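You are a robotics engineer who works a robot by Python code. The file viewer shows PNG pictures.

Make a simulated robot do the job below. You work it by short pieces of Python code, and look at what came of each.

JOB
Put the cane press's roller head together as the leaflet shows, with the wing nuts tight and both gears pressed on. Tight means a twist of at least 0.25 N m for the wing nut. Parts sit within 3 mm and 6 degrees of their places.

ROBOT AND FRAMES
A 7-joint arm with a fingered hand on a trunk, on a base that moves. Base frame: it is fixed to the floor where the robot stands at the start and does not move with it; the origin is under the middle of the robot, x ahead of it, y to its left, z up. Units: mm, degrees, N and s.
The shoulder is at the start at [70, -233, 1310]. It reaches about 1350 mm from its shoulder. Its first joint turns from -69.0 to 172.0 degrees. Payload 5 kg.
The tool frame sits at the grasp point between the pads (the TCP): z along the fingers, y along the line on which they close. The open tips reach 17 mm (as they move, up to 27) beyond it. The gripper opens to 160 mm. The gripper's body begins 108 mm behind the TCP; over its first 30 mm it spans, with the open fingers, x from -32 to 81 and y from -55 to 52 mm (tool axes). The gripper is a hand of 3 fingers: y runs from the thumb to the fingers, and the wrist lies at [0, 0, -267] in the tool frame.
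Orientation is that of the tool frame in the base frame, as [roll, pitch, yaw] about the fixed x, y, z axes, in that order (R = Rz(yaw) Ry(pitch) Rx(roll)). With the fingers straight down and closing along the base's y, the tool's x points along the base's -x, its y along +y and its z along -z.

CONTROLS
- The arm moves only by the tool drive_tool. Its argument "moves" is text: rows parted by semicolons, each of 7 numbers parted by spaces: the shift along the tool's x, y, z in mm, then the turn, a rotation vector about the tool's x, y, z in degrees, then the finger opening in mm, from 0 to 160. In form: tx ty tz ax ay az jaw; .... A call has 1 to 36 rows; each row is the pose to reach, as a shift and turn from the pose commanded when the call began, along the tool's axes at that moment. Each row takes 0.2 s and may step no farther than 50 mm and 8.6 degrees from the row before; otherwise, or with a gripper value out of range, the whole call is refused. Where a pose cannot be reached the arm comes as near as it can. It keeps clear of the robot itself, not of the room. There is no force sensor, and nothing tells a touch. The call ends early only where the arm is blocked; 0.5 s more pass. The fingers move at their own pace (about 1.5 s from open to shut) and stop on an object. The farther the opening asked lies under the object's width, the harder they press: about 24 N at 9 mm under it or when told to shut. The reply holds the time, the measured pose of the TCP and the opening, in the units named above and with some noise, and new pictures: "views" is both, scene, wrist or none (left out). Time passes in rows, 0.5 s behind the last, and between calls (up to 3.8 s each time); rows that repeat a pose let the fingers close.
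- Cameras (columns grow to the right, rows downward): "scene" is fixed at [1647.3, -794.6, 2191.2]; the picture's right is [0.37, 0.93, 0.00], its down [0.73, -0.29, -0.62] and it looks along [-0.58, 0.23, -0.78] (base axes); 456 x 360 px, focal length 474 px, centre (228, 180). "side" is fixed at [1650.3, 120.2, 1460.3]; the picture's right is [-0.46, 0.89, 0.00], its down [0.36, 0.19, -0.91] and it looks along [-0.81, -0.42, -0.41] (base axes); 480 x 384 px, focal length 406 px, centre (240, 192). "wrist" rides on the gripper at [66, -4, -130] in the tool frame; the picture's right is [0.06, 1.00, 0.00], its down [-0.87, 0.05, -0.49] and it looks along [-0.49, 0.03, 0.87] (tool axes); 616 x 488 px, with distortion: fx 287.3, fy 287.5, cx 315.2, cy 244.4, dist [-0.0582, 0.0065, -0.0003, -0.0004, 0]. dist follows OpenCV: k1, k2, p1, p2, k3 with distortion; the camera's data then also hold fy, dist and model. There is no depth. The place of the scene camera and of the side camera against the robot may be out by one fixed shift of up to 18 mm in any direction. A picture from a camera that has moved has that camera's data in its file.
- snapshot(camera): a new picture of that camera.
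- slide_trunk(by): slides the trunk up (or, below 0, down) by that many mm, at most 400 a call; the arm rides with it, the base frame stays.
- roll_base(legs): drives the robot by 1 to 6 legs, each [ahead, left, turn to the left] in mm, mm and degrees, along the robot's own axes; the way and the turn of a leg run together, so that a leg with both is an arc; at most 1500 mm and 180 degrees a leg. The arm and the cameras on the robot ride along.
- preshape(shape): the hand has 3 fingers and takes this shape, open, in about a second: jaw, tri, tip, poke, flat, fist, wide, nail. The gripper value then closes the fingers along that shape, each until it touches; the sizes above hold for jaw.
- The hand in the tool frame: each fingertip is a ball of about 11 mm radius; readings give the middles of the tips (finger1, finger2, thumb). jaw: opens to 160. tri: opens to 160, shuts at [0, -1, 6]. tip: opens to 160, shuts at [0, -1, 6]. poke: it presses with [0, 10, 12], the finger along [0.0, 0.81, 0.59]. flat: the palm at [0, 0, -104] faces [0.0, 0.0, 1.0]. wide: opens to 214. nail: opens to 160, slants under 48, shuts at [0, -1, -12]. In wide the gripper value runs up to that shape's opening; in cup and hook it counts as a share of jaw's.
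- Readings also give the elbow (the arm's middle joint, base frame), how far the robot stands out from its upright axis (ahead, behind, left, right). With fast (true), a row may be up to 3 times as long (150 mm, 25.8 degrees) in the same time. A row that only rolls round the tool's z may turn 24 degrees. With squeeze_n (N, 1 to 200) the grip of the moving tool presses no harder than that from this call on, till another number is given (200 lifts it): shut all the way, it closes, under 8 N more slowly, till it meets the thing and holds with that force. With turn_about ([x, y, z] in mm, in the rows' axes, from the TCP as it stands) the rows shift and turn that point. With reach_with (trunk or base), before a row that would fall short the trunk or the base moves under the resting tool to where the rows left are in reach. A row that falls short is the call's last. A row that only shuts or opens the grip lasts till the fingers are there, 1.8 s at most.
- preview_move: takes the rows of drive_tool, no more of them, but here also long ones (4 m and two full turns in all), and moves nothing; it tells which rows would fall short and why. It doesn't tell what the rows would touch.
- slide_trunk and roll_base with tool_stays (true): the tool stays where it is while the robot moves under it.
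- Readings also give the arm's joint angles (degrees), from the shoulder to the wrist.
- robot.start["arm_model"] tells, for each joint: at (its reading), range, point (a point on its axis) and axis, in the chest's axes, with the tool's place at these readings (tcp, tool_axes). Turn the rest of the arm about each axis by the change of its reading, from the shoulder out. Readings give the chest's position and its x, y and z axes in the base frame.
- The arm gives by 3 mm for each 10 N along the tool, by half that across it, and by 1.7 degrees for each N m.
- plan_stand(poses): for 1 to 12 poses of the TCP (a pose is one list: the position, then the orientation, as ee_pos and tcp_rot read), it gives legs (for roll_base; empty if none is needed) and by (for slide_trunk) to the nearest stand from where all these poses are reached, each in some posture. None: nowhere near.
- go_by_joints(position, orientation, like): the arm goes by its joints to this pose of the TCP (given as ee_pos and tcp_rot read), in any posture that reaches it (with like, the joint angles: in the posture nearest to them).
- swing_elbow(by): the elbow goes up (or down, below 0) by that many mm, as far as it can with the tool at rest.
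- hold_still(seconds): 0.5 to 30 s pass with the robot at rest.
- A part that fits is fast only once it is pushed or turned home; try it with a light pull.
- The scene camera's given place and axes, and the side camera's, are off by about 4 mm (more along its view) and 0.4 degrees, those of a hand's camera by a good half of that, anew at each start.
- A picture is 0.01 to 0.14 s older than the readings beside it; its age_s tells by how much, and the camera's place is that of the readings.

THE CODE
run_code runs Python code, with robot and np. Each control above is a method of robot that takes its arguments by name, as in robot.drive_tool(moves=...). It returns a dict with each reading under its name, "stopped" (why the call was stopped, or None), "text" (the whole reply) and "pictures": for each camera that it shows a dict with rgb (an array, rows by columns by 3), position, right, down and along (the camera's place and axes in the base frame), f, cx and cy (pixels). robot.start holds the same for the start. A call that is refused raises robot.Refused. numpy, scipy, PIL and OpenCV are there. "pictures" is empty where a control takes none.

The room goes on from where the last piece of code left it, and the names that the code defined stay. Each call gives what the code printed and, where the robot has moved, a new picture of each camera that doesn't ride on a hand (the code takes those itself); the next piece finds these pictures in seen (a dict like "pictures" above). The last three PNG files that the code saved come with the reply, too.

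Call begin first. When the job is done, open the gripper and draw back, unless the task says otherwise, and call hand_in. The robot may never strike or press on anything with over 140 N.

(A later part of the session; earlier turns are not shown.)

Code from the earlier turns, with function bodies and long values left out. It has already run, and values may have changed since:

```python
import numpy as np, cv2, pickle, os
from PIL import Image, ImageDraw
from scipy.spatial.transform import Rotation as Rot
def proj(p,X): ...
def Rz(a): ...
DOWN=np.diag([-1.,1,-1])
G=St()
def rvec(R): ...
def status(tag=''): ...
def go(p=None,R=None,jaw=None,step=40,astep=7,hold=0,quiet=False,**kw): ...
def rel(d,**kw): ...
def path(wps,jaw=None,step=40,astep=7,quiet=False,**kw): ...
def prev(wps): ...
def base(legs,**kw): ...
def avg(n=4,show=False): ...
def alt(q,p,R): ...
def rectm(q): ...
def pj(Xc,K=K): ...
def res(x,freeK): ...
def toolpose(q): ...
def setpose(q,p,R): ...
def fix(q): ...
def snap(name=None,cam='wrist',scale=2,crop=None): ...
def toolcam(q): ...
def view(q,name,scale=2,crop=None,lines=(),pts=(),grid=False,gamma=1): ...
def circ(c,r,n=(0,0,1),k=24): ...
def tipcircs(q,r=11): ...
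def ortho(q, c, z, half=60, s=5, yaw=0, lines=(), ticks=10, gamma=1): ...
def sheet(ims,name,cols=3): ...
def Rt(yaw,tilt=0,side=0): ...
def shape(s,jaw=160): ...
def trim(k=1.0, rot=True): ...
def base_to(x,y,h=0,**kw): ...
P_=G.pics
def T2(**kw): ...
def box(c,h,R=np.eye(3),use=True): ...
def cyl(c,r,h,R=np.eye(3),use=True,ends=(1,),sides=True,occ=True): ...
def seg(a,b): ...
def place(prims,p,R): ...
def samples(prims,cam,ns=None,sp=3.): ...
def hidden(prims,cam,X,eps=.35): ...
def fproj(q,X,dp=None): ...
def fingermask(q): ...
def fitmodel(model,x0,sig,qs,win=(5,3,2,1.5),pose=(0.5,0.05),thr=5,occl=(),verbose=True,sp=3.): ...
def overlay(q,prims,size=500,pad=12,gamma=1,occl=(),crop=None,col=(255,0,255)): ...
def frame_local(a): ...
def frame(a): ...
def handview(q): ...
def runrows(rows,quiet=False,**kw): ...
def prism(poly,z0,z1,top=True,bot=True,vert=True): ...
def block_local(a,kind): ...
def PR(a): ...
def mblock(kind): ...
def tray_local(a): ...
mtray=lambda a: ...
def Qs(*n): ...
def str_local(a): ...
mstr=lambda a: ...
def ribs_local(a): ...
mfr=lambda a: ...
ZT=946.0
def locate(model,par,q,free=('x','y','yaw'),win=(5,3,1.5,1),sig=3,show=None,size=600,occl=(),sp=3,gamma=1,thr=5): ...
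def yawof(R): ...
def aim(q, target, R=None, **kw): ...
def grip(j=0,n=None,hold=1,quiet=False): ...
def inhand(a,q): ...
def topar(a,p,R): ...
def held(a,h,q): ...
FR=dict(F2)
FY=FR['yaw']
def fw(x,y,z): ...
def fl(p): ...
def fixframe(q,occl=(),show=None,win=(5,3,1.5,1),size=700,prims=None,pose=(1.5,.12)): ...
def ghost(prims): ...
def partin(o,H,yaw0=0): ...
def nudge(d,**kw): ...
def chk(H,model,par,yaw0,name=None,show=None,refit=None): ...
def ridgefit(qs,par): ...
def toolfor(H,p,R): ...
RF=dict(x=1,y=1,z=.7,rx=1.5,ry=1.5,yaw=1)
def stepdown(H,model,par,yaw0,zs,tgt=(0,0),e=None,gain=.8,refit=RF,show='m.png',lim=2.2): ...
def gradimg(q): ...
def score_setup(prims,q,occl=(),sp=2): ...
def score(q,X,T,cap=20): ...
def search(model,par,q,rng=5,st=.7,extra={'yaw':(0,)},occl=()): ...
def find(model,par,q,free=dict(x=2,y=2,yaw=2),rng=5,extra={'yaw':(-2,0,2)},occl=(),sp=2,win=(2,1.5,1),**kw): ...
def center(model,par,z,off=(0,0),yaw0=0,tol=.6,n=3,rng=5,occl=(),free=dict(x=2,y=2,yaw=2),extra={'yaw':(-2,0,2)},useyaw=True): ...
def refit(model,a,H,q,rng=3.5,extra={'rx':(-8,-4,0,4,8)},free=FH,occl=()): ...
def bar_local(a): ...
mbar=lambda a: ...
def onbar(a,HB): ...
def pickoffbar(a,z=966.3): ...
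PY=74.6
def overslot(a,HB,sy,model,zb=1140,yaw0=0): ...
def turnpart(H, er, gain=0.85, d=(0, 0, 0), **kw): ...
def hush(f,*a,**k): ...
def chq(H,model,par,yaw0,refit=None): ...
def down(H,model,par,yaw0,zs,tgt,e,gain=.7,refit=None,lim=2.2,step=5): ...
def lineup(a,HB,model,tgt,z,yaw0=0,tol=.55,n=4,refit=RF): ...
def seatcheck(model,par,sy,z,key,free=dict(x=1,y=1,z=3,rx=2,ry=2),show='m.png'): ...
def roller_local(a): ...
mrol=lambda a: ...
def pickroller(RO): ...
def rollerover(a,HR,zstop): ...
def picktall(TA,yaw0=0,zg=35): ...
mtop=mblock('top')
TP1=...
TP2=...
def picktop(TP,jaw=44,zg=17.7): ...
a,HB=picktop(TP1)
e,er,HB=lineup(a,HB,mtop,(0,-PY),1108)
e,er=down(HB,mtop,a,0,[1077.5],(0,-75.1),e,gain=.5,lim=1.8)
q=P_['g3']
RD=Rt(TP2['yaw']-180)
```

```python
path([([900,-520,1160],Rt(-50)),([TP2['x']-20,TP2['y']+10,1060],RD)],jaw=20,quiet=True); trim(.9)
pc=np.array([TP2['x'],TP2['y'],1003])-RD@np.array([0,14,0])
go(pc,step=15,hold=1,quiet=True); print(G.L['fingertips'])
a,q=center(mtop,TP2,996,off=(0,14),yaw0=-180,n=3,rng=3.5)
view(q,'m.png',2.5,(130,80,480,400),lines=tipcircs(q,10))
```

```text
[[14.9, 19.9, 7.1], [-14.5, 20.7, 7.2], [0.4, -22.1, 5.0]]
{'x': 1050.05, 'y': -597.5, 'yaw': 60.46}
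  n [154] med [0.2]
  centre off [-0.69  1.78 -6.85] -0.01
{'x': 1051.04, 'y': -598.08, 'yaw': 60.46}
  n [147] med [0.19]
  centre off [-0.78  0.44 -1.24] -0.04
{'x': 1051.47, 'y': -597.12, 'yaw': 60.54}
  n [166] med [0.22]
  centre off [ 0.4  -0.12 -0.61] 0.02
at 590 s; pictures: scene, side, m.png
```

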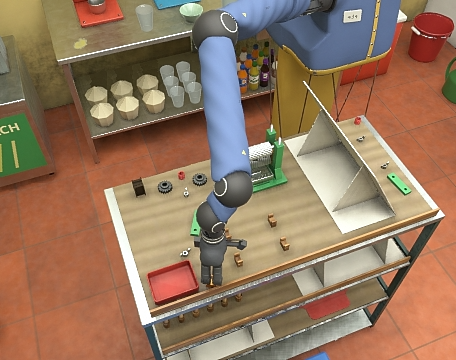

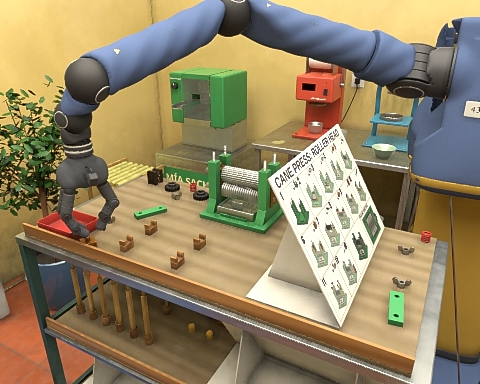

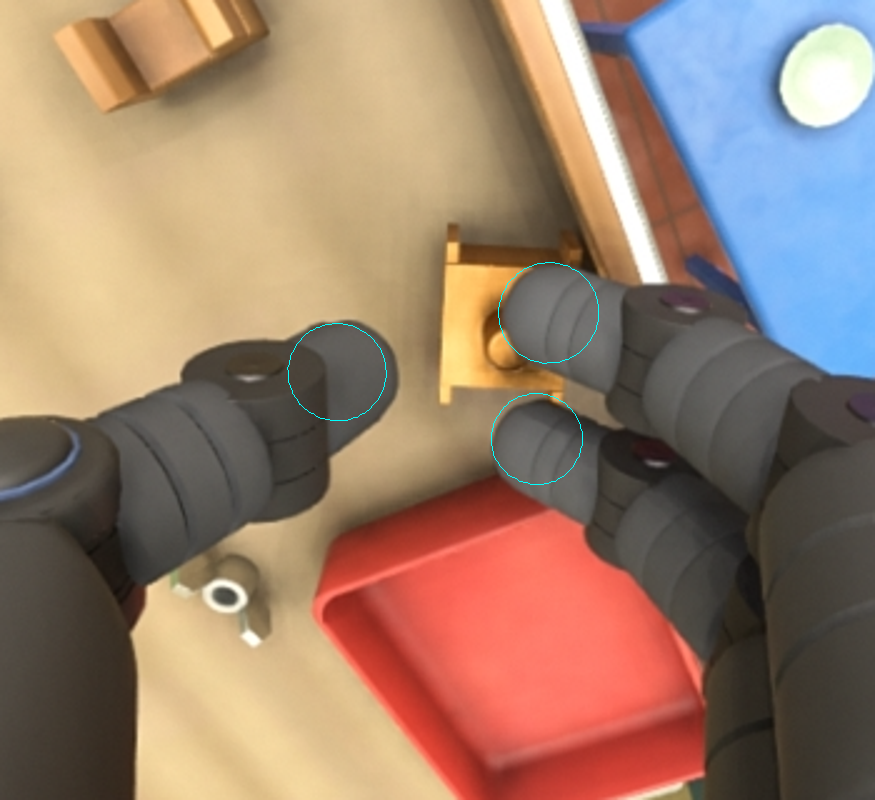

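```python
rel([0,0,982-q['P'][2]],step=5,hold=1); q=snap()
rel([0,0,978.6-q['P'][2]],step=2,hold=1)
dv=np.array([-.87,.49,0])
rel(dv*16,step=3,hold=1)
q=snap(); a2=find(mtop,dict(a,x=a['x']-13,y=a['y']+7),q,rng=8,extra={'yaw':(-8,-4,0,4,8)})
view(q,'m.png',2.5,(130,80,480,400))
```

```text
t 591.1 p [1038.5 -590.6  982.4] rpy [179.9  -0.3  60.5] op 19.0 | err [ 0.43 -2.14  0.87] rot [ 0.05 -0.29  0.16] | j [-59 128  24  60 -63  36 125] 
 t 591.9 p [1038.3 -590.6  980. ] rpy [179.7  -0.2  60.6] op 19.2 | err [ 0.23 -2.14  1.8 ] rot [-0.13 -0.41  0.26] | j [-59 128  24  60 -63  35 125] 
 t 593.4 p [1024.2 -580.8  979.4] rpy [179.7  -0.2  60.6] op 19.4 | err [ 0.05 -0.18  1.2 ] rot [-0.13 -0.41  0.26] | j [-57 126  24  63 -63  33 126] 
{'x': 1041.93, 'y': -590.67, 'yaw': 60.63}
  n [102] med [0.23]
at 594 s; pictures: scene, side, m.png
```

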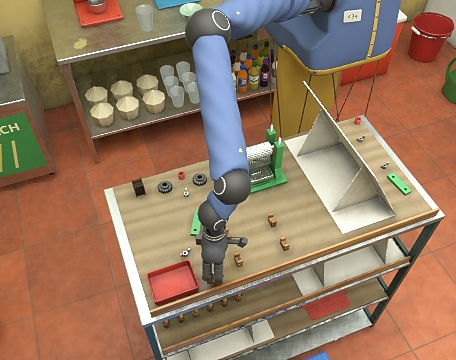

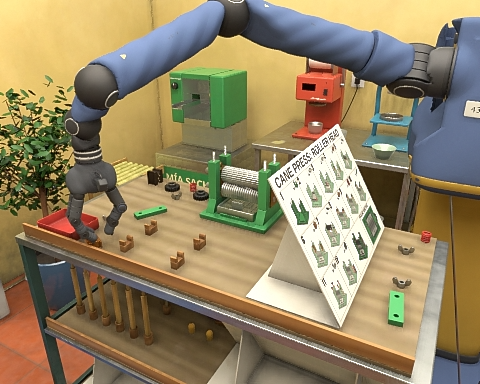

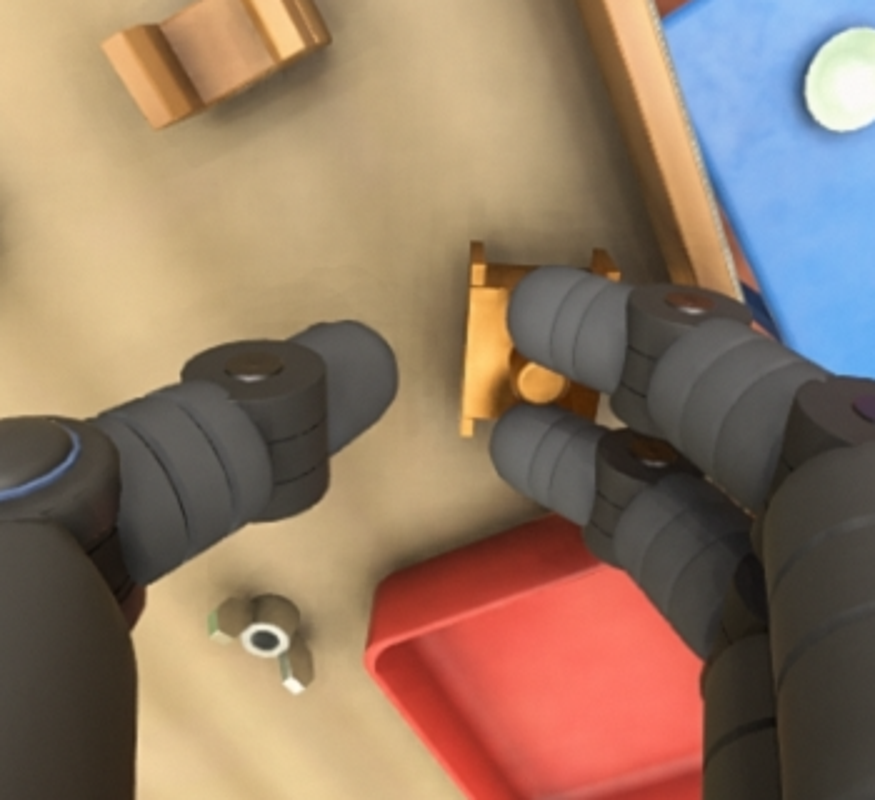

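```python
rel([0,0,-1.5],quiet=True,hold=1)
for i in range(2):
    p0=q['P']; rel(dv*17,step=3,hold=1); q=snap(); d=q['P']-p0
    a2=find(mtop,dict(a2,x=a2['x']+d[0],y=a2['y']+d[1]),q,rng=8,extra={'yaw':(-8,-4,0,4,8)}); print(inhand(a2,q)[0])
rel([0,0,30],step=6,hold=1,quiet=True)
go(G.cp-dv*14,jaw=44,hold=1,quiet=True)
q=snap(); TP2=find(mtop,a2,q,rng=6,extra={'yaw':(-4,0,4)}); view(q,'m.png',2,(130,80,480,400))
```

```text
t 596.1 p [1010.8 -575.   979.3] rpy [179.6   0.   60.6] op 18.8 | err [ 1.44 -2.71  2.6 ] rot [-0.36 -0.4   0.26] | j [-54 124  24  67 -64  30 127] 
{'x': 1030.59, 'y': -585.52, 'yaw': 63.35}
  n [98] med [0.22]
[ 0.18 23.35 34.06]
 t 597.8 p [ 994.3 -565.3  978.8] rpy [179.7  -0.2  60.4] op 17.3 | err [-0.27 -1.34  2.1 ] rot [-0.14 -0.41  0.06] | j [-52 122  24  71 -64  28 128] 
{'x': 1021.84, 'y': -569.74, 'yaw': 56.09}
  n [22] med [0.34]
[10.33 26.27 32.58]
{'x': 1023.47, 'y': -570.96, 'yaw': 55.82}
  n [31] med [0.26]
at 600 s; pictures: scene, side, m.png
```

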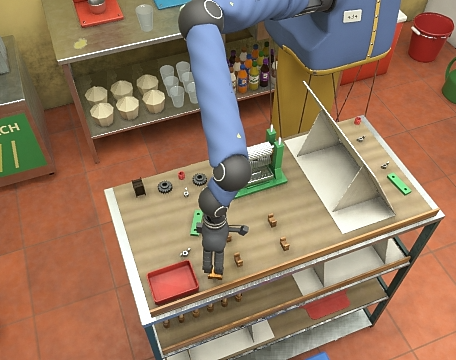

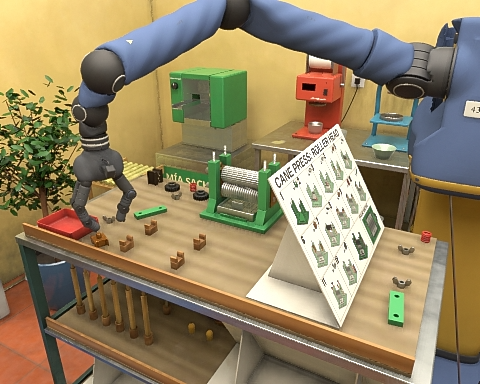

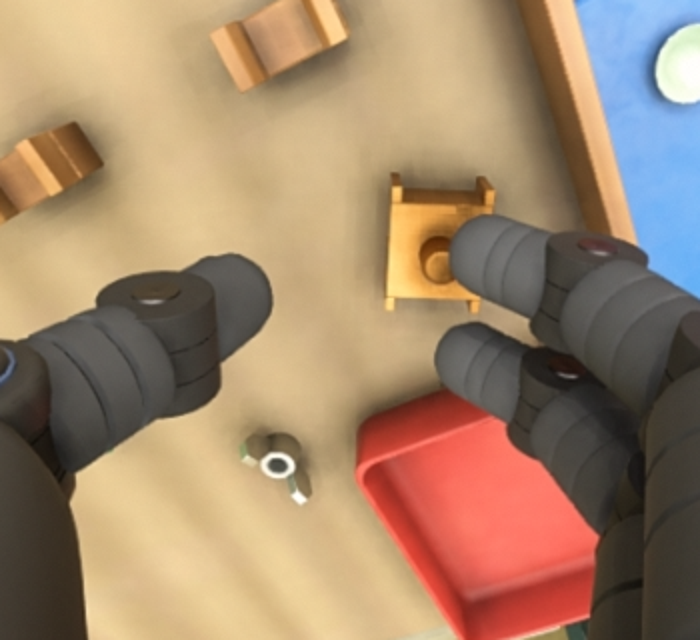

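```python
TP2=find(mtop,dict(TP2,x=1030.5,y=-585.5,yaw=63),q,rng=5,extra={'yaw':(-4,0,4)})
RD=Rt(TP2['yaw']-180)
go(np.array([TP2['x'],TP2['y'],1000])-RD@np.array([0,13,0]),RD,jaw=20,step=15,hold=1,quiet=True)
a,q=center(mtop,TP2,996,off=(0,13),yaw0=-180,n=3,rng=3.5)
rel([0,0,982-q['P'][2]],step=5,hold=1,quiet=True); q=snap()
rel([0,0,978.2-q['P'][2]],step=2,hold=1,quiet=True)
dv=-RD[:,1]; rel(dv*22,step=3,hold=1,quiet=True)
rel([0,0,35],step=6,hold=1,quiet=True)
go(G.cp-dv*16,jaw=50,hold=1,quiet=True)
q=snap(); TP2=find(mtop,dict(a,x=a['x']+dv[0]*14,y=a['y']+dv[1]*14),q,rng=9,extra={'yaw':(-8,-4,0,4,8)},show='m.png',size=400)
```

```text
{'x': 1027.7, 'y': -584.58, 'yaw': 61.71}
  n [159] med [0.21]
{'x': 1029.34, 'y': -582.65, 'yaw': 61.55}
  n [187] med [0.23]
  centre off [ 1.32  2.34 -4.22] -0.27
{'x': 1028.0, 'y': -582.7, 'yaw': 61.53}
  n [151] med [0.22]
  centre off [-0.39 -0.13 -0.34] -0.38
{'x': 1022.68, 'y': -580.17, 'yaw': 60.81}
  n [206] med [0.21]
at 608 s; pictures: scene, side, m.png
```

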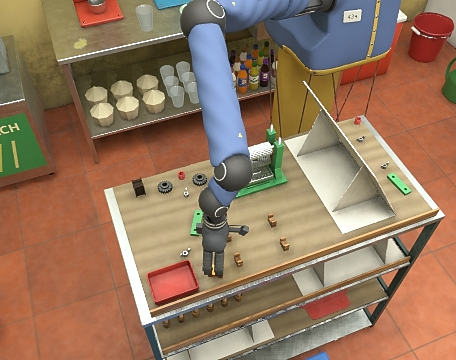

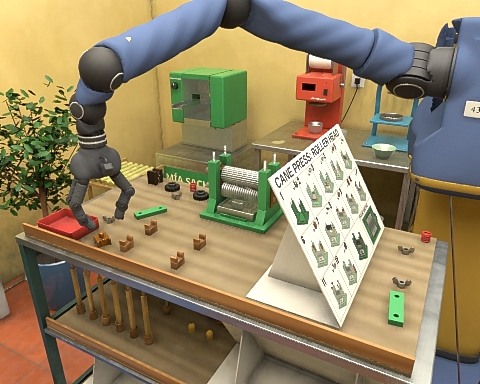

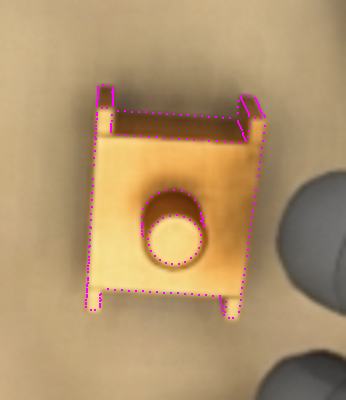

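```python
path([([TP2['x']-5,TP2['y']+3,1040],Rt(-90)),([TP2['x']-5,TP2['y']+3,1040],Rt(0)),([TP2['x'],TP2['y'],1030],Rt(TP2['yaw']))],jaw=41,astep=8,quiet=True); trim(.9)
a,HB=picktop(TP2,jaw=41)
```

```text
{'x': 1022.7, 'y': -580.56, 'yaw': 60.77}
  n [187] med [0.23]
  centre off [ 0.15  0.79 -5.65] 0.47
{'x': 1022.7, 'y': -579.69, 'yaw': 60.81}
  n [178] med [0.27]
  centre off [-0.32 -0.7  -0.66] -0.01
{'x': 1022.7, 'y': -579.86, 'yaw': 60.9}
  n [181] med [0.23]
  centre off [ 0.61  0.31 -1.46] 0.09
grip t 619.4 p [1021.5 -580.3  964.7] rpy [ 180.     0.1 -119.2] op 28.3 | err [-0.82 -0.36  0.43] rot [ 0.09  0.01 -0.02] | j [-51 140 -10  71 -22  46 -26] 
   tips [[15.6, 23.7, 5.5], [-15.0, 24.5, 6.6], [-0.6, -24.8, 4.7]]
{'z': 946.06, 'x': 1021.89, 'y': -578.57, 'yaw': 60.97, 'rx': -0.14, 'ry': 0.48}
  n [150] med [0.2]
  inhand [-0.91  0.83 18.53] [-0.05  0.54  0.15] 28.3 [[15.6, 23.7, 5.5], [-15.0, 24.5, 6.6], [-0.6, -24.8, 4.7]]
{'z': 955.97, 'x': 1022.49, 'y': -579.66, 'yaw': 60.68, 'rx': -0.46, 'ry': 0.37}
  n [155] med [0.18]
  inhand [-0.89  0.8  18.49] [-0.45  0.45 -0.17] 27.7 [[15.6, 23.7, 5.5], [-15.0, 24.5, 6.6], [-0.6, -24.8, 4.7]]
at 622 s; pictures: scene, side, m.png
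```

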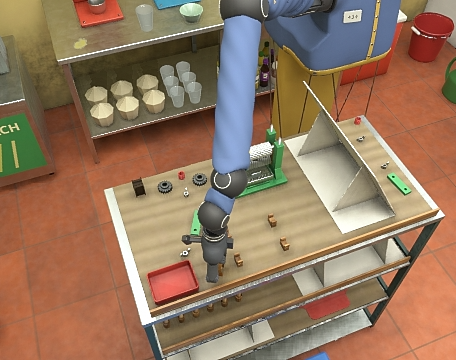

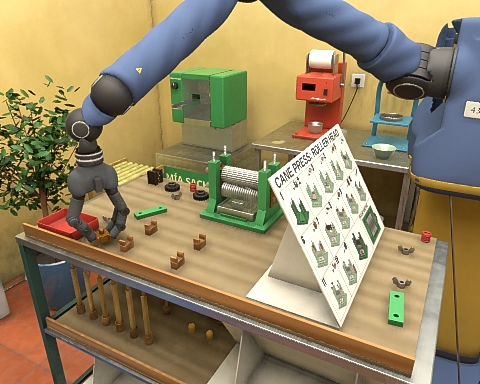

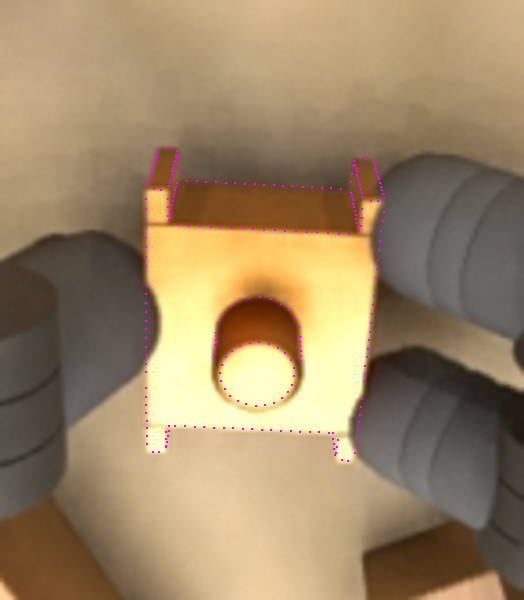

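```python
rel([-4,2,-10.3],step=3,hold=1,quiet=True); grip(41,13,quiet=True)
q=snap(); rel([0,0,962.3-q['P'][2]],step=2,hold=2); q=snap(); print(q['P'])
grip(0,13,hold=3)
q=snap(); a,HB=refit(mtop,dict(a,z=ZT),(np.array([-.9,.5,q['P'][2]-ZT]),HB[1]),q,extra={'rx':(-3,0,3)},rng=2.8)
rel([0,0,10],step=3,hold=8,quiet=True)
q=snap(); a,HB=refit(mtop,a,HB,q,extra={'rx':(-3,0,3)},rng=2.1)
assert HB[0][2]<17.8
go([1000,-560,1175],step=20,quiet=True)
go([800,-350,1178],Rt(140),step=25,quiet=True)
e,er,HB=hush(overslot,a,HB,1,mtop,1140,180); status()
e,er,HB=lineup(a,HB,mtop,(0,PY),1115,180,n=2)
e,er,HB=lineup(a,HB,mtop,(0,PY),1108,180)
overlay(G.o,frame(FR)+mtop(held(a,G.H,G.o)),600,crop=[220,140,410,330]).save('m.png')
```

```text
t 625.5 p [1017.  -578.2  962.3] rpy [ 180.     0.1 -119.2] op 40.7 | err [-1.32 -0.26  0.84] rot [ 0.09  0.01 -0.02] | j [-51 140 -10  72 -22  46 -26] 
[1017.57 -577.36  961.8 ]
grip t 626.8 p [1017.4 -578.7  962.1] rpy [ 179.9    0.1 -119.2] op 28.6 | err [-0.92 -0.76  0.64] rot [ 0.14  0.09 -0.02] | j [-51 140 -10  72 -22  46 -26] 
   tips [[15.3, 24.3, 6.2], [-16.0, 24.0, 6.0], [0.5, -24.7, 4.4]]
{'z': 945.52, 'x': 1017.87, 'y': -577.28, 'yaw': 60.47, 'rx': -1.03, 'ry': 0.54}
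  n [157] med [0.21]
  inhand [-0.39  0.3  16.04] [-1.13  0.61 -0.35] 28.6 [[15.3, 24.3, 6.2], [-16.0, 24.0, 6.0], [0.5, -24.7, 4.4]]
{'z': 954.73, 'x': 1017.29, 'y': -577.11, 'yaw': 60.49, 'rx': -1.18, 'ry': 0.57}
  n [162] med [0.25]
  inhand [-0.45  0.15 16.27] [-1.17  0.62 -0.32] 28.3 [[15.3, 24.3, 6.2], [-16.0, 24.0, 6.0], [0.5, -24.7, 4.4]]
 t 638.3 p [ 729.8 -263.  1156.4] rpy [178.9   0.5  -0.6] op 28.3 | err [-1.52 -1.19  0.14] rot [ 0.07 -0.12 -0.02] | j [   0  132   -1  132  -59   28 -130] 
  part [  -0.42   74.32 1138.61] tilt [-0.69  0.74  0.55] | inhand [-0.61  0.25 16.64] op 28.3 dz -1.0
  part [  -0.14   75.72 1115.47] tilt [-0.87 -0.11  0.37] | inhand [-0.33 -0.47 16.71] op 26.9 dz -0.5
  part [  -0.12   75.6  1115.47] tilt [-0.99 -0.2   0.34] | inhand [-0.27 -0.42 16.64] op 26.9 dz -0.5
  part [  -0.11   74.57 1107.1 ] tilt [-0.93  0.08  0.16] | inhand [-0.5  -0.36 16.78] op 26.9 dz -1.3
  part [  -0.39   73.87 1107.92] tilt [0.26 0.14 0.25] | inhand [-0.54 -0.41 16.92] op 26.9 dz -1.2
  part [   0.09   74.5  1108.07] tilt [0.13 0.22 0.37] | inhand [-0.61 -0.37 17.01] op 26.9 dz -1.1
at 641 s; pictures: scene, side, m.png
```

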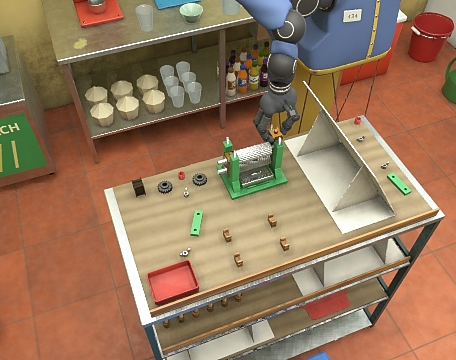

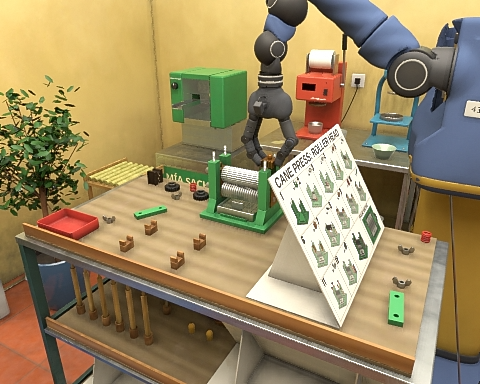

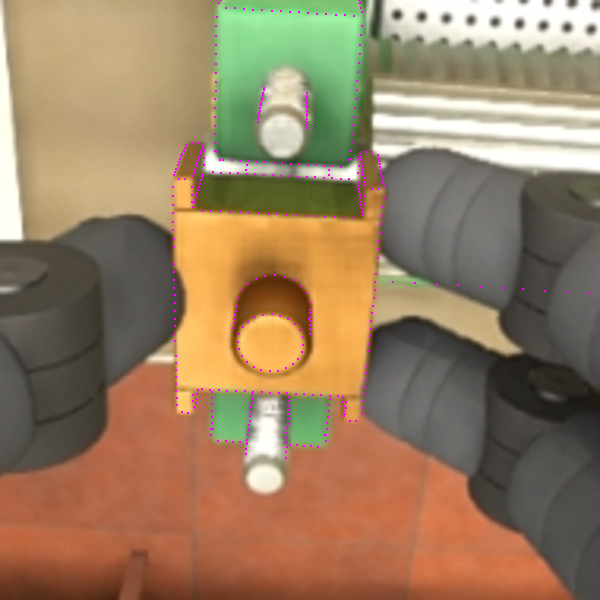

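```python
e,er=down(HB,mtop,a,180,[1103,1098,1090],(0,PY),e,refit=RF)
assert e[2]<1092.5
e,er=down(HB,mtop,a,180,[1085,1081,1079.3],(0,75.2),e,gain=.6,lim=1.8)
grip(42,13,quiet=True,hold=2)
nudge([0,0,62],step=15,quiet=True,hold=1)
go(fw(-45,PY,1160),Rt(FY+180),jaw=80,hold=1,quiet=True)
b=seatcheck(mtop,TP1,1,1061,'top+',show='m2.png')
def spring_local(a):
    return [cyl([0,0,a['H']/2],a['ro'],a['H']/2-a['w'],ends=(),sides=True),cyl([0,0,a['H']-a['w']],a['ro'],.05,ends=(1,),sides=False,occ=False),cyl([0,0,a['H']-a['w']],a['ri'],.05,ends=(1,),sides=False,occ=False),cyl([0,0,a['w']+.05],a['ro'],.05,ends=(-1,),sides=False,occ=False)]
mspr=lambda a: place(spring_local(a),*PR(a))
SP0=dict(x=648.7,y=-558,z=ZT,yaw=0,H=22,ro=11,ri=7,w=1.5)
SP1,oq=fitmodel(mspr,SP0,dict(x=3,y=3,H=4,ro=1,ri=1),Qs('g0','f0','b0','f1','a1'),win=(4,3,2,1),pose=(.8,.1),sp=1.5)
SP2,oq2=fitmodel(mspr,search(mspr,dict(SP1,x=645,y=131),P_['c0'],rng=10,st=1),dict(x=3,y=3,H=4,ro=1,ri=1),Qs('c0','l0','c1','c4','c6','c7','a3'),win=(4,3,2,1),pose=(.8,.1),sp=1.5)
sheet([Image.open('m2.png').resize((450,450)),overlay(oq[0],mspr(SP1),450),overlay(oq[1],mspr(SP1),450),overlay(oq2[1],mspr(SP2),450)],'m.png',4)
import os; os.remove('m2.png')
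```

```text
part [   0.72   74.73 1103.63] tilt [0.05 0.1  0.35] | inhand [-0.45 -0.34 16.84] op 26.9 dz -0.6
  part [  -0.33   75.09 1098.66] tilt [0.04 0.13 0.43] | inhand [-0.54 -0.33 16.95] op 26.9 dz 0.2
  part [  -0.07   74.95 1091.61] tilt [ 0.17 -0.03  0.3 ] | inhand [-0.35 -0.2  16.78] op 26.7 dz 1.6
  part [  -0.35   74.01 1083.57] tilt [0.15 0.19 0.43] | inhand [-0.61 -0.37 17.01] op 26.7 dz 0.4
  part [  -0.53   74.9  1081.42] tilt [0.1  0.22 0.42] | inhand [-0.61 -0.37 17.01] op 26.7 dz 0.8
  part [  -0.69   74.99 1081.  ] tilt [-0.05  0.12  0.39] | inhand [-0.61 -0.37 17.01] op 27.4 dz 2.5
  pose fix [ 2.09 -0.59 -0.29] [-0.08 -0.    0.26]
{'z': 1060.77, 'x': 730.88, 'y': -262.29, 'rx': -0.1, 'ry': -0.03}
  n [124] med [0.24]
SEAT top+ [   0.2    74.6  1060.77]
{'x': 649.47, 'y': -557.79, 'H': 24.61, 'ro': 10.63, 'ri': 7.08}
  n [83, 82, 87, 89, 56] med [0.37, 0.13, 0.18, 0.15, 0.29]
{'x': 649.05, 'y': 129.69, 'H': 25.1, 'ro': 10.53, 'ri': 7.02}
  n [89, 88, 89, 59, 87, 89, 60] med [0.21, 0.16, 0.15, 0.16, 0.19, 0.17, 0.18]
at 650 s; pictures: scene, side, m.png
```

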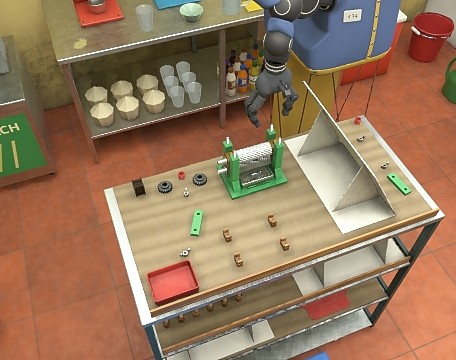

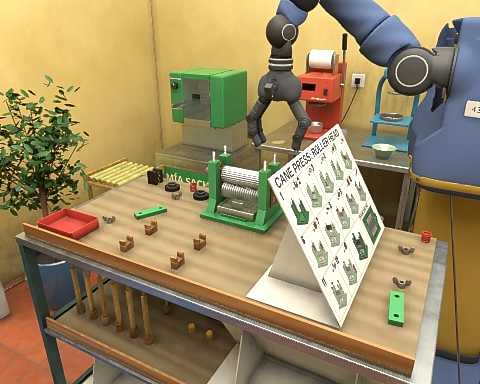

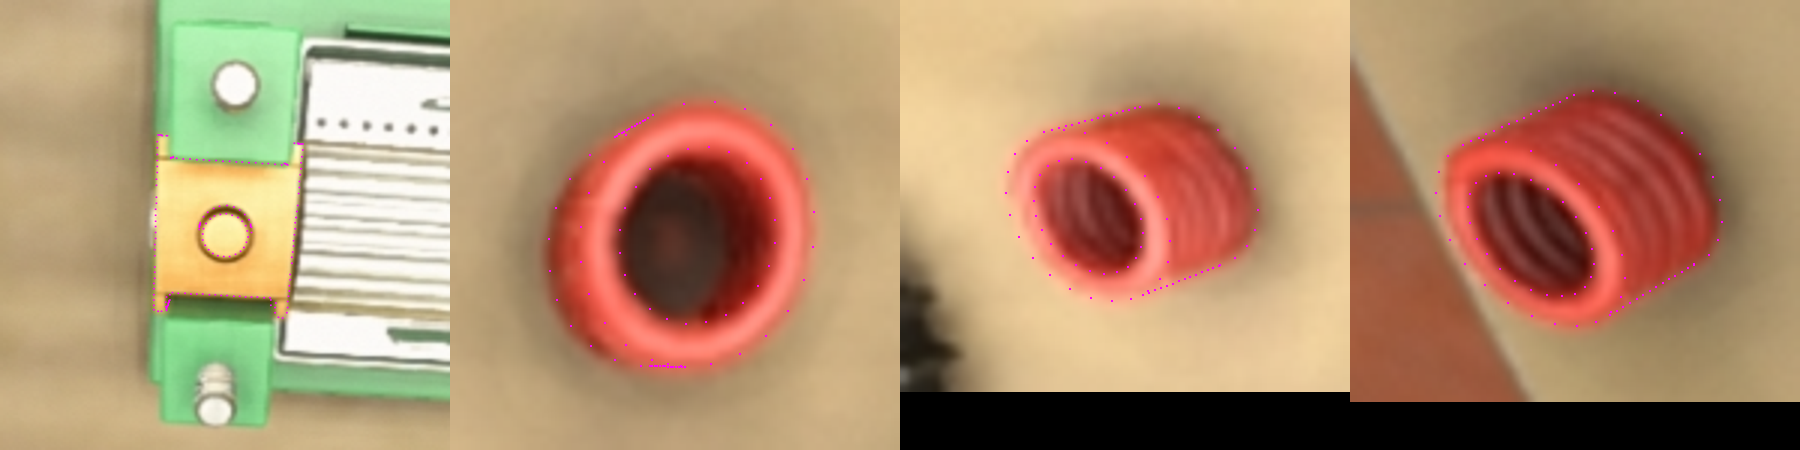

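```python
go([800,-340,1200],Rt(100),quiet=True)
go([980,-300,1290],Rt(27),quiet=True)
shape('nail'); ims=[];im2=[]
for j in (46,26,8):
    grip(j,quiet=True,hold=2); q=snap(); s=snap(cam='side'); print(j,q['op'],q['tips'].tolist())
    uv=proj(s,q['P']+[5,-4,-11])[0]
    ims.append(view(s,None,7,(uv[0]-42,uv[1]-50,uv[0]+42,uv[1]+10),gamma=.5))
    im2.append(view(q,None,2.7,(205,170,425,330),gamma=.45))
sheet(ims+im2,'m.png',3)
```

```text
46 46.9 [[15.1, 34.9, -11.3], [-14.7, 34.2, -11.2], [0.1, -35.0, -13.6]]
26 26.0 [[15.9, 22.8, -12.9], [-15.4, 23.3, -12.6], [0.2, -24.8, -14.3]]
8 7.2 [[15.0, 13.6, -11.5], [-14.7, 13.2, -10.8], [-0.1, -16.2, -13.0]]
at 663 s; pictures: scene, side, m.png
```

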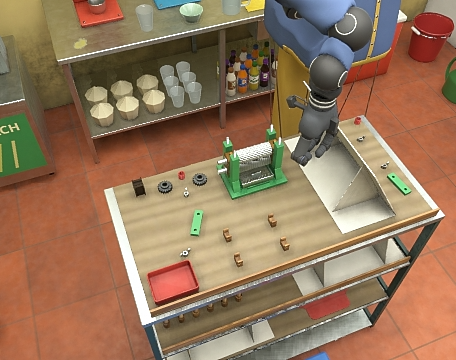

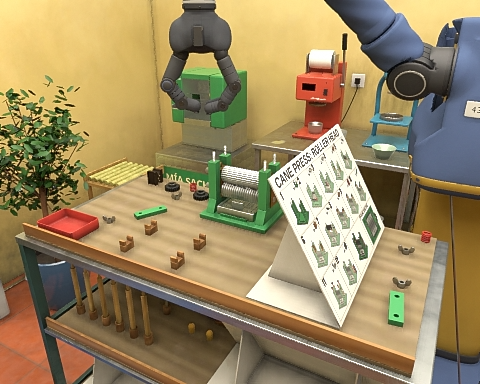

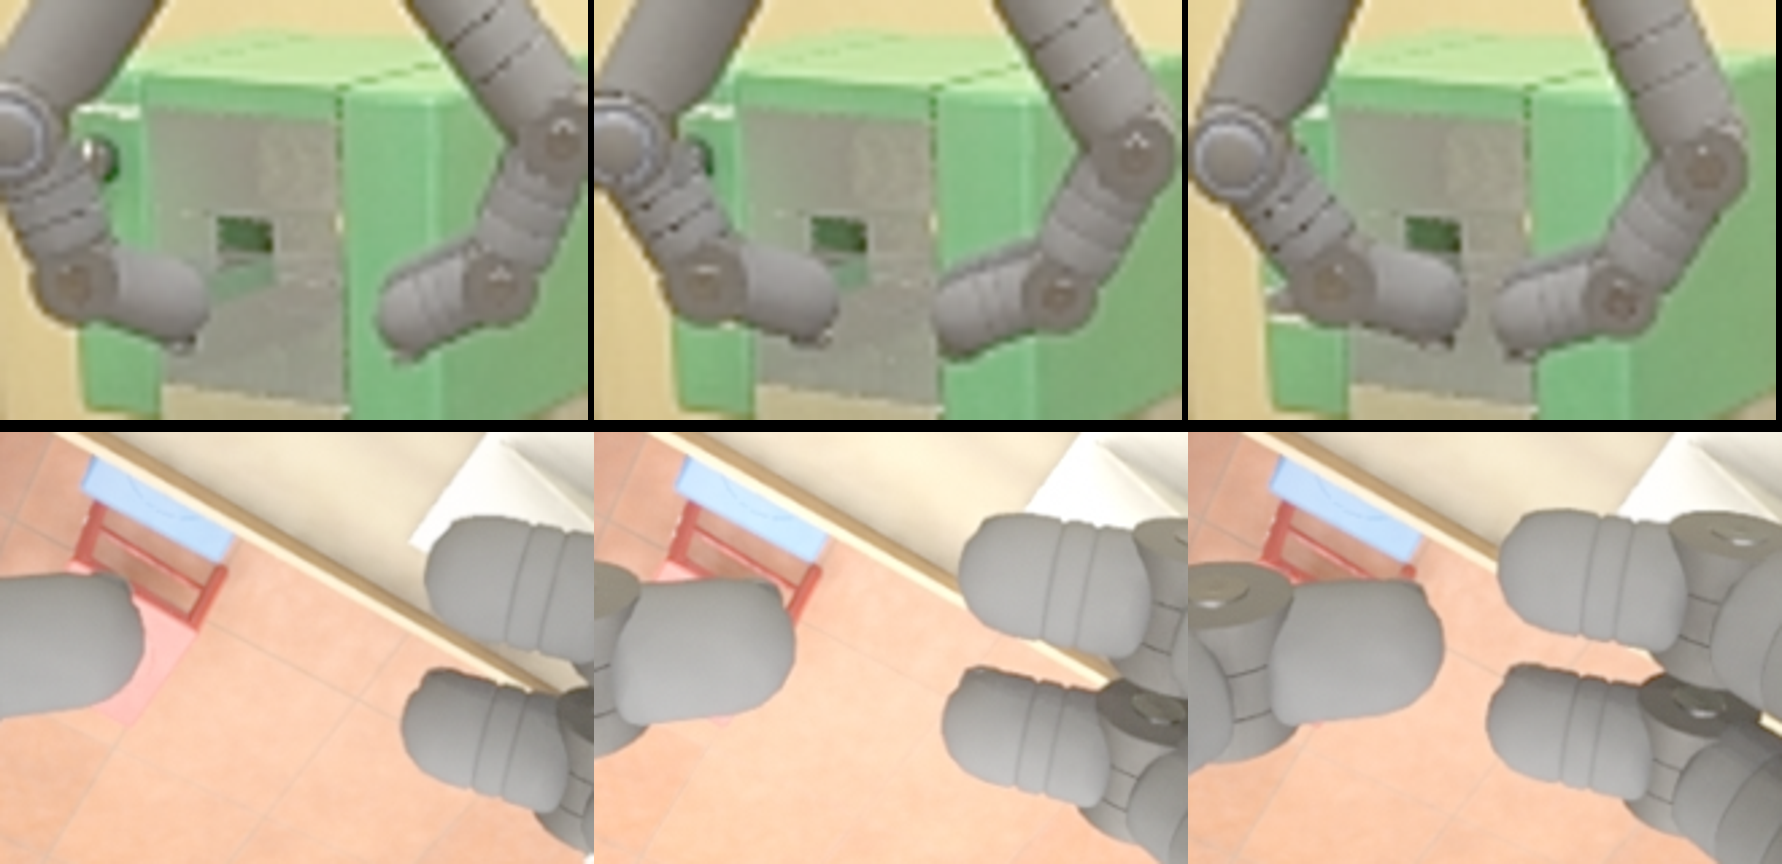

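```python
shape('jaw'); grip(38,quiet=True)
go([800,-480,1200],Rt(70),quiet=True)
SP1.update(H=25,ro=10.5,ri=7); SP2.update(H=25,ro=10.5,ri=7)
def centerR(model,par,z,R,off,n=3,rng=3,tol=.5,free=dict(x=2,y=2),occl=()):
    # round parts: keep the tool's turn R; off = wanted place of the part's axis in tool x,y at the TCP's level
    for i in range(n):
        q=snap(); a=find(model,par,q,free=free,rng=rng if i==0 else 1.4,extra={'yaw':(0,)},sp=1.5,occl=occl); par=a
        d=np.array([a['x'],a['y'],z])-R@np.array([off[0],off[1],0])*[1,1,0]-q['P']; print('  centre off',d,rvec(q['R']@R.T))
        if np.abs(d[:2]).max()<tol and abs(d[2])<.7 or i==n-1: break
        go(G.cp+d*.85,Rot.from_rotvec(.6*rvec(R@q['R'].T),degrees=True).as_matrix()@G.cR,step=8,hold=1,quiet=True)
    return a,q
def pickspring(SP,yaw):
    R=Rt(yaw,0,-3); off=(0,4.2)
    p=np.array([SP['x'],SP['y'],1060])-R@np.array([0,4.2,0])*[1,1,0]
    go(p,R,jaw=38,quiet=True); trim(.9); q0=snap()
    go(np.r_[p[:2],1000],R,step=15,hold=1,quiet=True)
    a,q1=hush(centerR,mspr,SP,992,R,off,n=2)
    rel([0,0,-17],step=6,hold=1,quiet=True)
    a,q=centerR(mspr,a,972.3,R,off,n=3)
    a,oq=fitmodel(mspr,a,dict(x=1,y=1,H=2,ro=.5,ri=.5),[q0,q1,q],win=(2,1.5,1),pose=(.5,.05),sp=1.5)
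    grip(0,5,hold=4)
    fs=dict(x=2,y=2,z=.4,rx=3,ry=3)
    q=snap(); a=locate(mspr,a,q,free=fs,win=(3,2,1),sp=1.5); H=inhand(a,q); print(H[0],rvec(H[1]@Rz(yaw)@DOWN))
    ims=[overlay(q,mspr(a),550,pad=35)]
    rel([0,0,10],step=3,hold=6,quiet=True)
    q=snap(); a=locate(mspr,held(a,H,q),q,free=fs,win=(3,2,1),sp=1.5); H=inhand(a,q); print(H[0],rvec(H[1]@Rz(yaw)@DOWN),q['op'],q['tips'].tolist())
    sheet(ims+[overlay(q,mspr(a),550,pad=35)],'m.png'); return a,H
go([SP1['x']+20,SP1['y'],1160],Rt(90),quiet=True)
a,HP=pickspring(SP1,90)
```

```text
{'x': 647.88, 'y': -558.47}
  n [72] med [0.17]
  centre off [-0.07 -0.96 -4.68] [-0.03  0.05 -0.02]
{'x': 648.29, 'y': -559.28}
  n [64] med [0.2]
  centre off [-0.08  0.2  -0.59] [-0.01 -0.01 -0.05]
{'x': 648.74, 'y': -560.0, 'H': 25.92, 'ro': 10.23, 'ri': 7.38}
  n [64, 70, 82] med [0.22, 0.21, 0.28]
grip t 677.4 p [ 652.9 -560.3  973.1] rpy [176.9   0.  -90.1] op 10.8 | err [ 1.06 -1.53 -0.36] rot [-0.03  0.16 -0.13] | j [  9 119 -39 109 -57  18 -78] 
   tips [[15.9, 16.9, 5.8], [-14.2, 15.0, 6.9], [-0.9, -18.2, 4.2]]
{'x': 648.94, 'y': -561.0, 'z': 946.01, 'rx': -0.96, 'ry': -0.1}
  n [39] med [0.21]
[ 1.67  2.12 27.17] [ 3.08  0.95 -0.02]
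{'x': 649.29, 'y': -559.39, 'z': 955.33, 'rx': 0.27, 'ry': -0.38}
  n [38] med [0.15]
[ 0.91  2.15 27.13] [ 3.43 -0.27 -0.05] 11.5 [[15.9, 16.9, 5.8], [-15.9, 14.6, 6.1], [-0.9, -18.2, 4.2]]
at 680 s; pictures: scene, side, m.png
```

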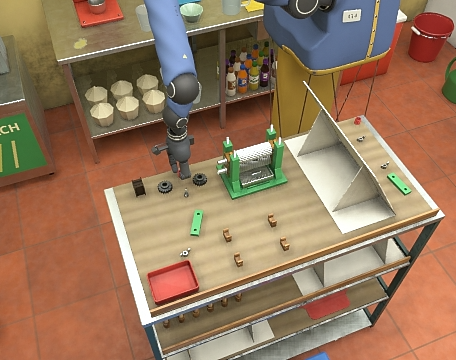

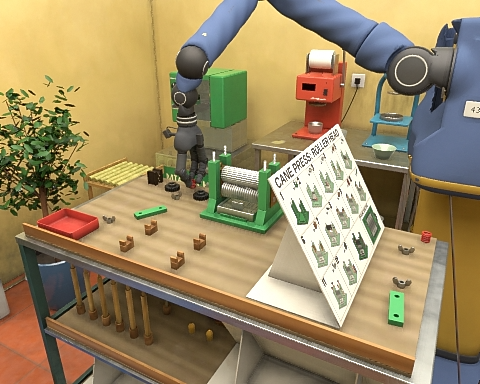

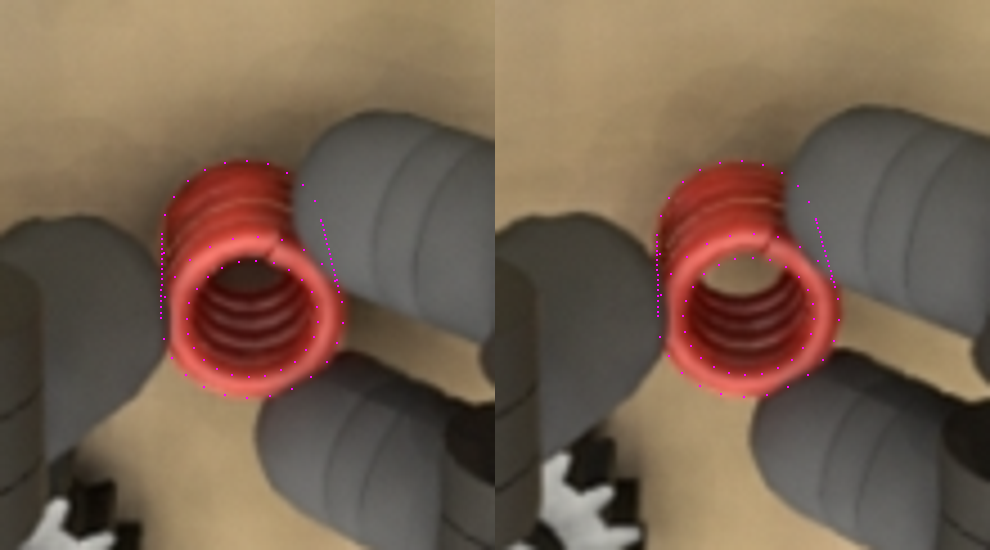

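```python
fs=dict(x=1,y=1,z=.3,rx=2,ry=2)
def springover(a,H,sy,tgt,toolyaw,pickyaw):
    y0=toolyaw-pickyaw+a['yaw']-FY
    go(np.r_[G.cp[:2],max(1175,G.cp[2])],step=25,quiet=True)
    pt,Rt_=toolfor(H,fw(tgt[0],tgt[1],1150),Rz(FY+y0))
    go(pt,Rt_,step=25,hold=1,quiet=True); trim(.8)
    e,er,H=lineup(a,H,mspr,tgt,1120,y0,n=2,refit=fs)
    e,er,H=lineup(a,H,mspr,tgt,1100,y0,n=2,refit=fs)
    e,er,H=lineup(a,H,mspr,tgt,1093.5,y0,n=5,tol=.35,refit=fs)
    overlay(G.o,frame(FR)+mspr(held(a,G.H,G.o))+mtop(G.parts['top'+'-+'[sy>0]]),800,crop=[240,150,400,320]).save('m.png')
    return e,er,H,y0
e,er,HP,y0=springover(a,HP,-1,(-.1,-75.0),FY,90)
```

```text
part [  -0.11  -73.23 1148.44] tilt [-0.    0.68  0.15] | inhand [ 1.27  2.25 27.1 ] op 11.8 dz -0.3
  part [  -0.09  -75.12 1120.87] tilt [-0.49  0.74  0.21] | inhand [ 1.8   2.06 27.04] op 11.5 dz 0.6
  part [  -0.23  -75.09 1120.92] tilt [-0.43  1.15  0.21] | inhand [ 1.93  2.09 27.  ] op 11.5 dz 0.6
  part [   0.59  -75.65 1099.05] tilt [-0.27  0.25  0.29] | inhand [ 1.96  2.02 26.95] op 11.5 dz -0.4
  part [   0.56  -75.64 1099.09] tilt [-0.28  0.32  0.29] | inhand [ 1.99  2.03 26.91] op 11.5 dz -0.4
  part [   0.1   -75.17 1094.79] tilt [-0.48  0.05  0.25] | inhand [ 1.95  2.02 26.86] op 11.5 dz 0.8
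at 688 s; pictures: scene, side, m.png
```

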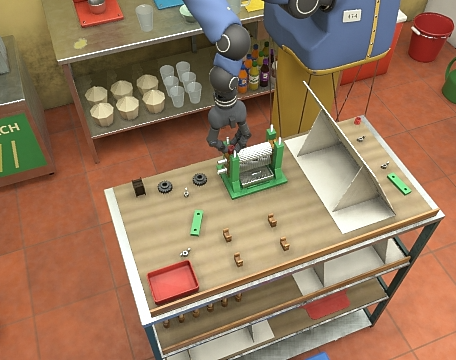

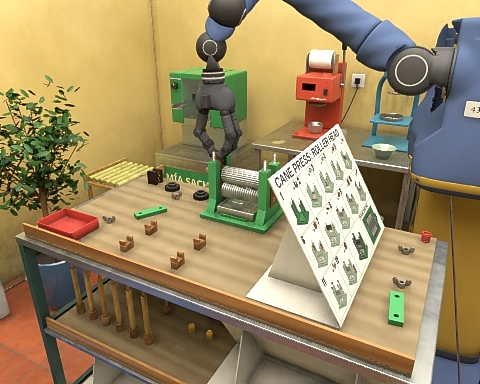

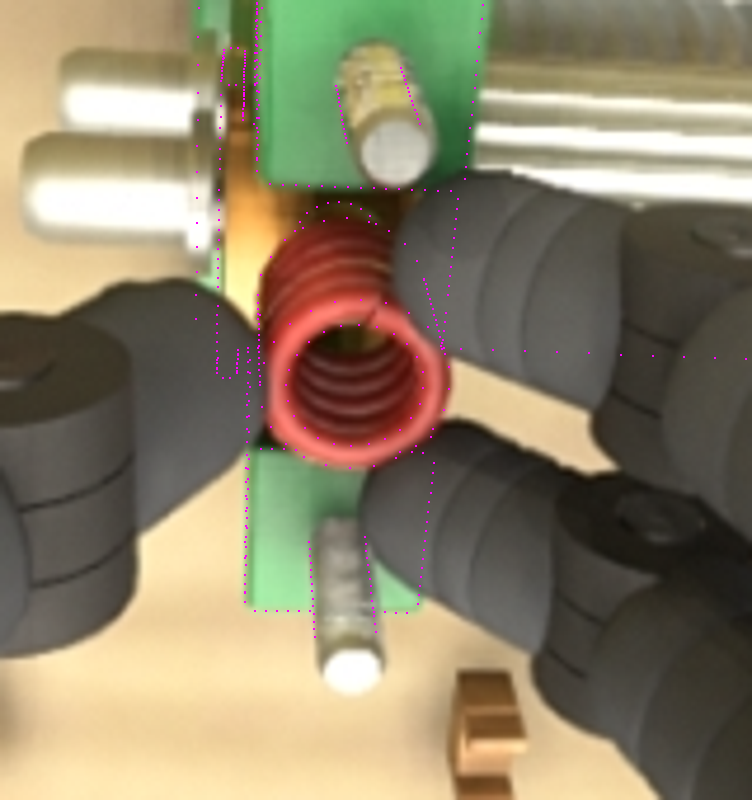

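```python
nudge([-.35,.1,-2.3],hold=2,quiet=True); e,er=chq(HP,mspr,a,y0,fs)
if np.hypot(e[0]+.3,e[1]+75)>.6:
    nudge([.8*(-.3-e[0]),.8*(-75-e[1]),0],hold=2,quiet=True); e,er=chq(HP,mspr,a,y0,fs)
assert np.hypot(e[0]+.3,e[1]+75)<.9
grip(16,5,hold=4)
q=snap(); ims=[view(q,None,4,(240,150,400,320))]
sheet(ims,'m.png')
```

```text
part [   0.34  -75.07 1093.34] tilt [-0.13 -1.15  0.3 ] | inhand [ 1.46  2.15 26.86] op 10.8 dz 1.6
  part [   0.59  -75.22 1093.45] tilt [-0.54 -1.5   0.33] | inhand [ 1.28  2.1  26.85] op 10.9 dz 1.7
Traceback (most recent call last):
  File "code98", line 5, in <module>
    assert np.hypot(e[0]+.3,e[1]+75)<.9
           ^^^^^^^^^^^^^^^^^^^^^^^^^^^^
AssertionError
at 690 s; pictures: scene, side
```

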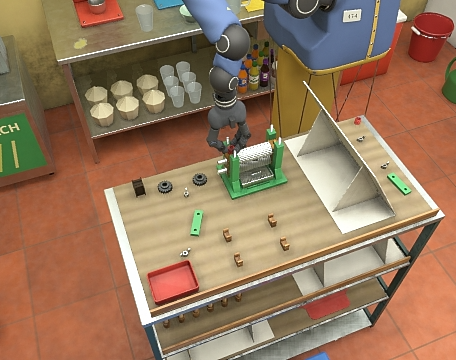

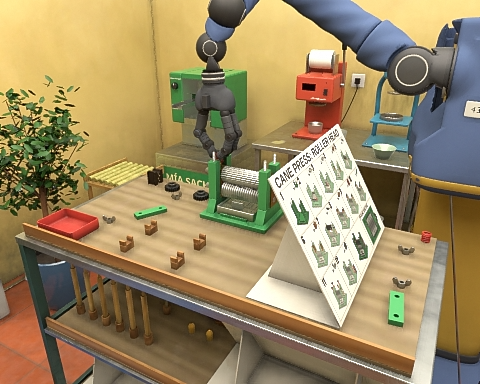

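```python
HP=G.H
nudge([0,0,1.6],hold=2,quiet=True)
for i in range(4):
    e,er=chq(HP,mspr,a,y0)
    if np.hypot(e[0]+.1,e[1]+75)<.5: break
    nudge([.7*(-.1-e[0]),.7*(-75-e[1]),0],hold=2,quiet=True)
assert np.hypot(e[0]+.1,e[1]+75)<.6
grip(16,5,hold=4)
q=snap(); view(q,'m.png',4,(240,150,400,320))
```

```text
part [   0.35  -74.9  1093.35] tilt [-0.49 -1.43  0.27] | inhand [ 1.28  2.1  26.85] op 10.8 dz 0.0
grip t 691.9 p [ 727.2 -417.1 1121. ] rpy [176.5   1.4 179.3] op 15.8 | err [ 0.25 -2.41  0.99] rot [ 0.09 -0.18  0.16] | j [ 10 123 -19 118 -65  27  27] 
   tips [[15.4, 19.0, 6.2], [-15.5, 19.4, 7.1], [-0.6, -19.2, 5.5]]
at 692 s; pictures: scene, side, m.png
```

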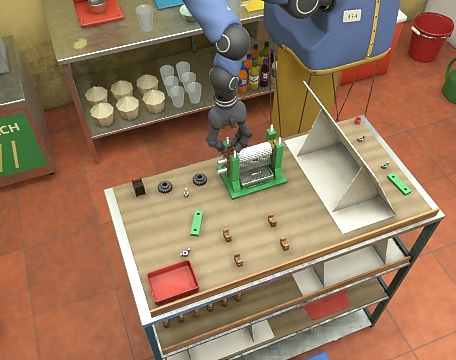

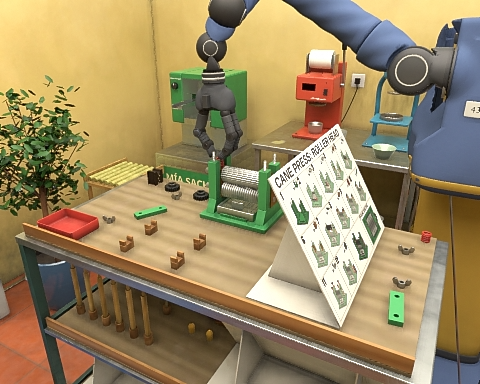

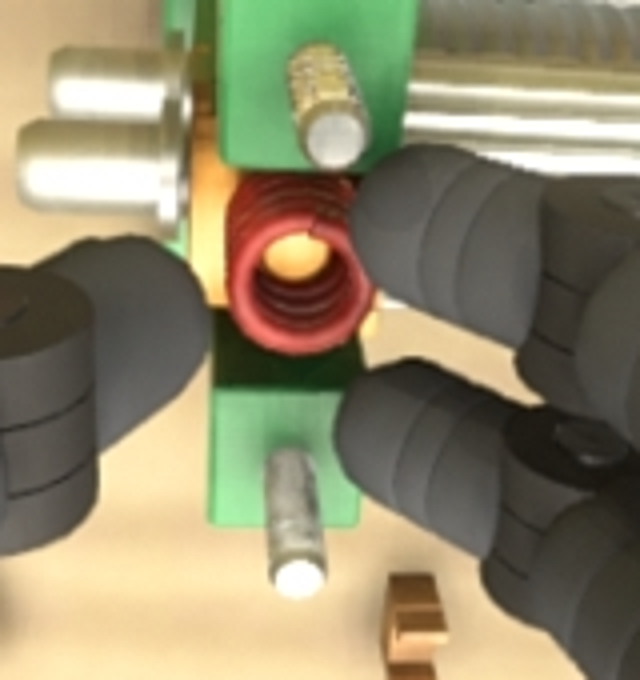

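```python
grip(38,5,quiet=True); nudge([0,0,45],step=15,quiet=True)
go(fw(45,-PY,1165),Rt(FY),jaw=60,hold=1,quiet=True)
SP1['H']=26;SP2['H']=26
b=seatcheck(mspr,dict(SP1,ro=10.3,ri=7.2),-1,1078.5,'spr-',show='m2.png')
del G.parts['spr-']; G.spr=[b]
go([720,-380,1290],Rt(0),jaw=38,quiet=True)
base_to(170,600)
go([SP2['x']+10,SP2['y'],1290],Rt(0),quiet=True)
a,HP=pickspring(SP2,0)
```

```text
pose fix [-0.61 -0.9   0.68] [-0.01 -0.12  0.12]
{'x': 728.46, 'y': -411.27, 'z': 1078.14, 'rx': -0.3, 'ry': 0.99}
  n [60] med [0.25]
SEAT spr- [   0.12  -74.4  1078.14]
base t 700.5 p [ 648.   -33.3 1290.9] rpy [-179.9    0.3  180. ] op 37.6 | err [-0.69 -0.51  0.43] rot [-0.02 -0.02  0.02] | j [ 11 135  -8 116 -73  41  26] 
   xyh [171.6, 595.0, -0.1] chest [172.4, 586.9, 1311.4] [532.0, 280.0, 280.0, 740.0]
{'x': 648.42, 'y': 129.88}
  n [80] med [0.19]
  centre off [ 0.32  0.64 -4.03] [-0.01 -0.05 -0.11]
{'x': 648.34, 'y': 128.95}
  n [79] med [0.2]
  centre off [-0.79 -0.86 -0.87] [-0.01 -0.04 -0.07]
{'x': 647.67, 'y': 129.86}
  n [83] med [0.24]
  centre off [ 0.45 -0.22 -0.97] [ 0.   -0.12 -0.07]
{'x': 647.87, 'y': 130.36, 'H': 25.45, 'ro': 10.63, 'ri': 7.48}
  n [91, 89, 88] med [0.25, 0.2, 0.17]
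grip t 711.4 p [647.5 126.1 973.4] rpy [177.    0.1 179.9] op 12.4 | err [ 1.49 -1.2   0.26] rot [-0.02 -0.22 -0.24] | j [-19 119   3 136 -55   8  54] 
   tips [[14.7, 17.3, 6.5], [-14.9, 19.2, 5.9], [0.5, -15.3, 5.5]]
{'x': 647.88, 'y': 131.31, 'z': 945.99, 'rx': -1.41, 'ry': 0.05}
  n [41] med [0.46]
[-0.49  3.95 27.53] [ 4.41  0.18 -0.07]
{'x': 648.39, 'y': 131.04, 'z': 955.22, 'rx': -1.62, 'ry': 1.8}
  n [39] med [0.25]
[-0.21  4.03 27.58] [ 4.57  1.91 -0.05] 12.9 [[14.7, 17.3, 6.5], [-14.9, 19.2, 5.9], [0.5, -15.3, 5.5]]
at 714 s; pictures: scene, side, m2.png, m.png
```

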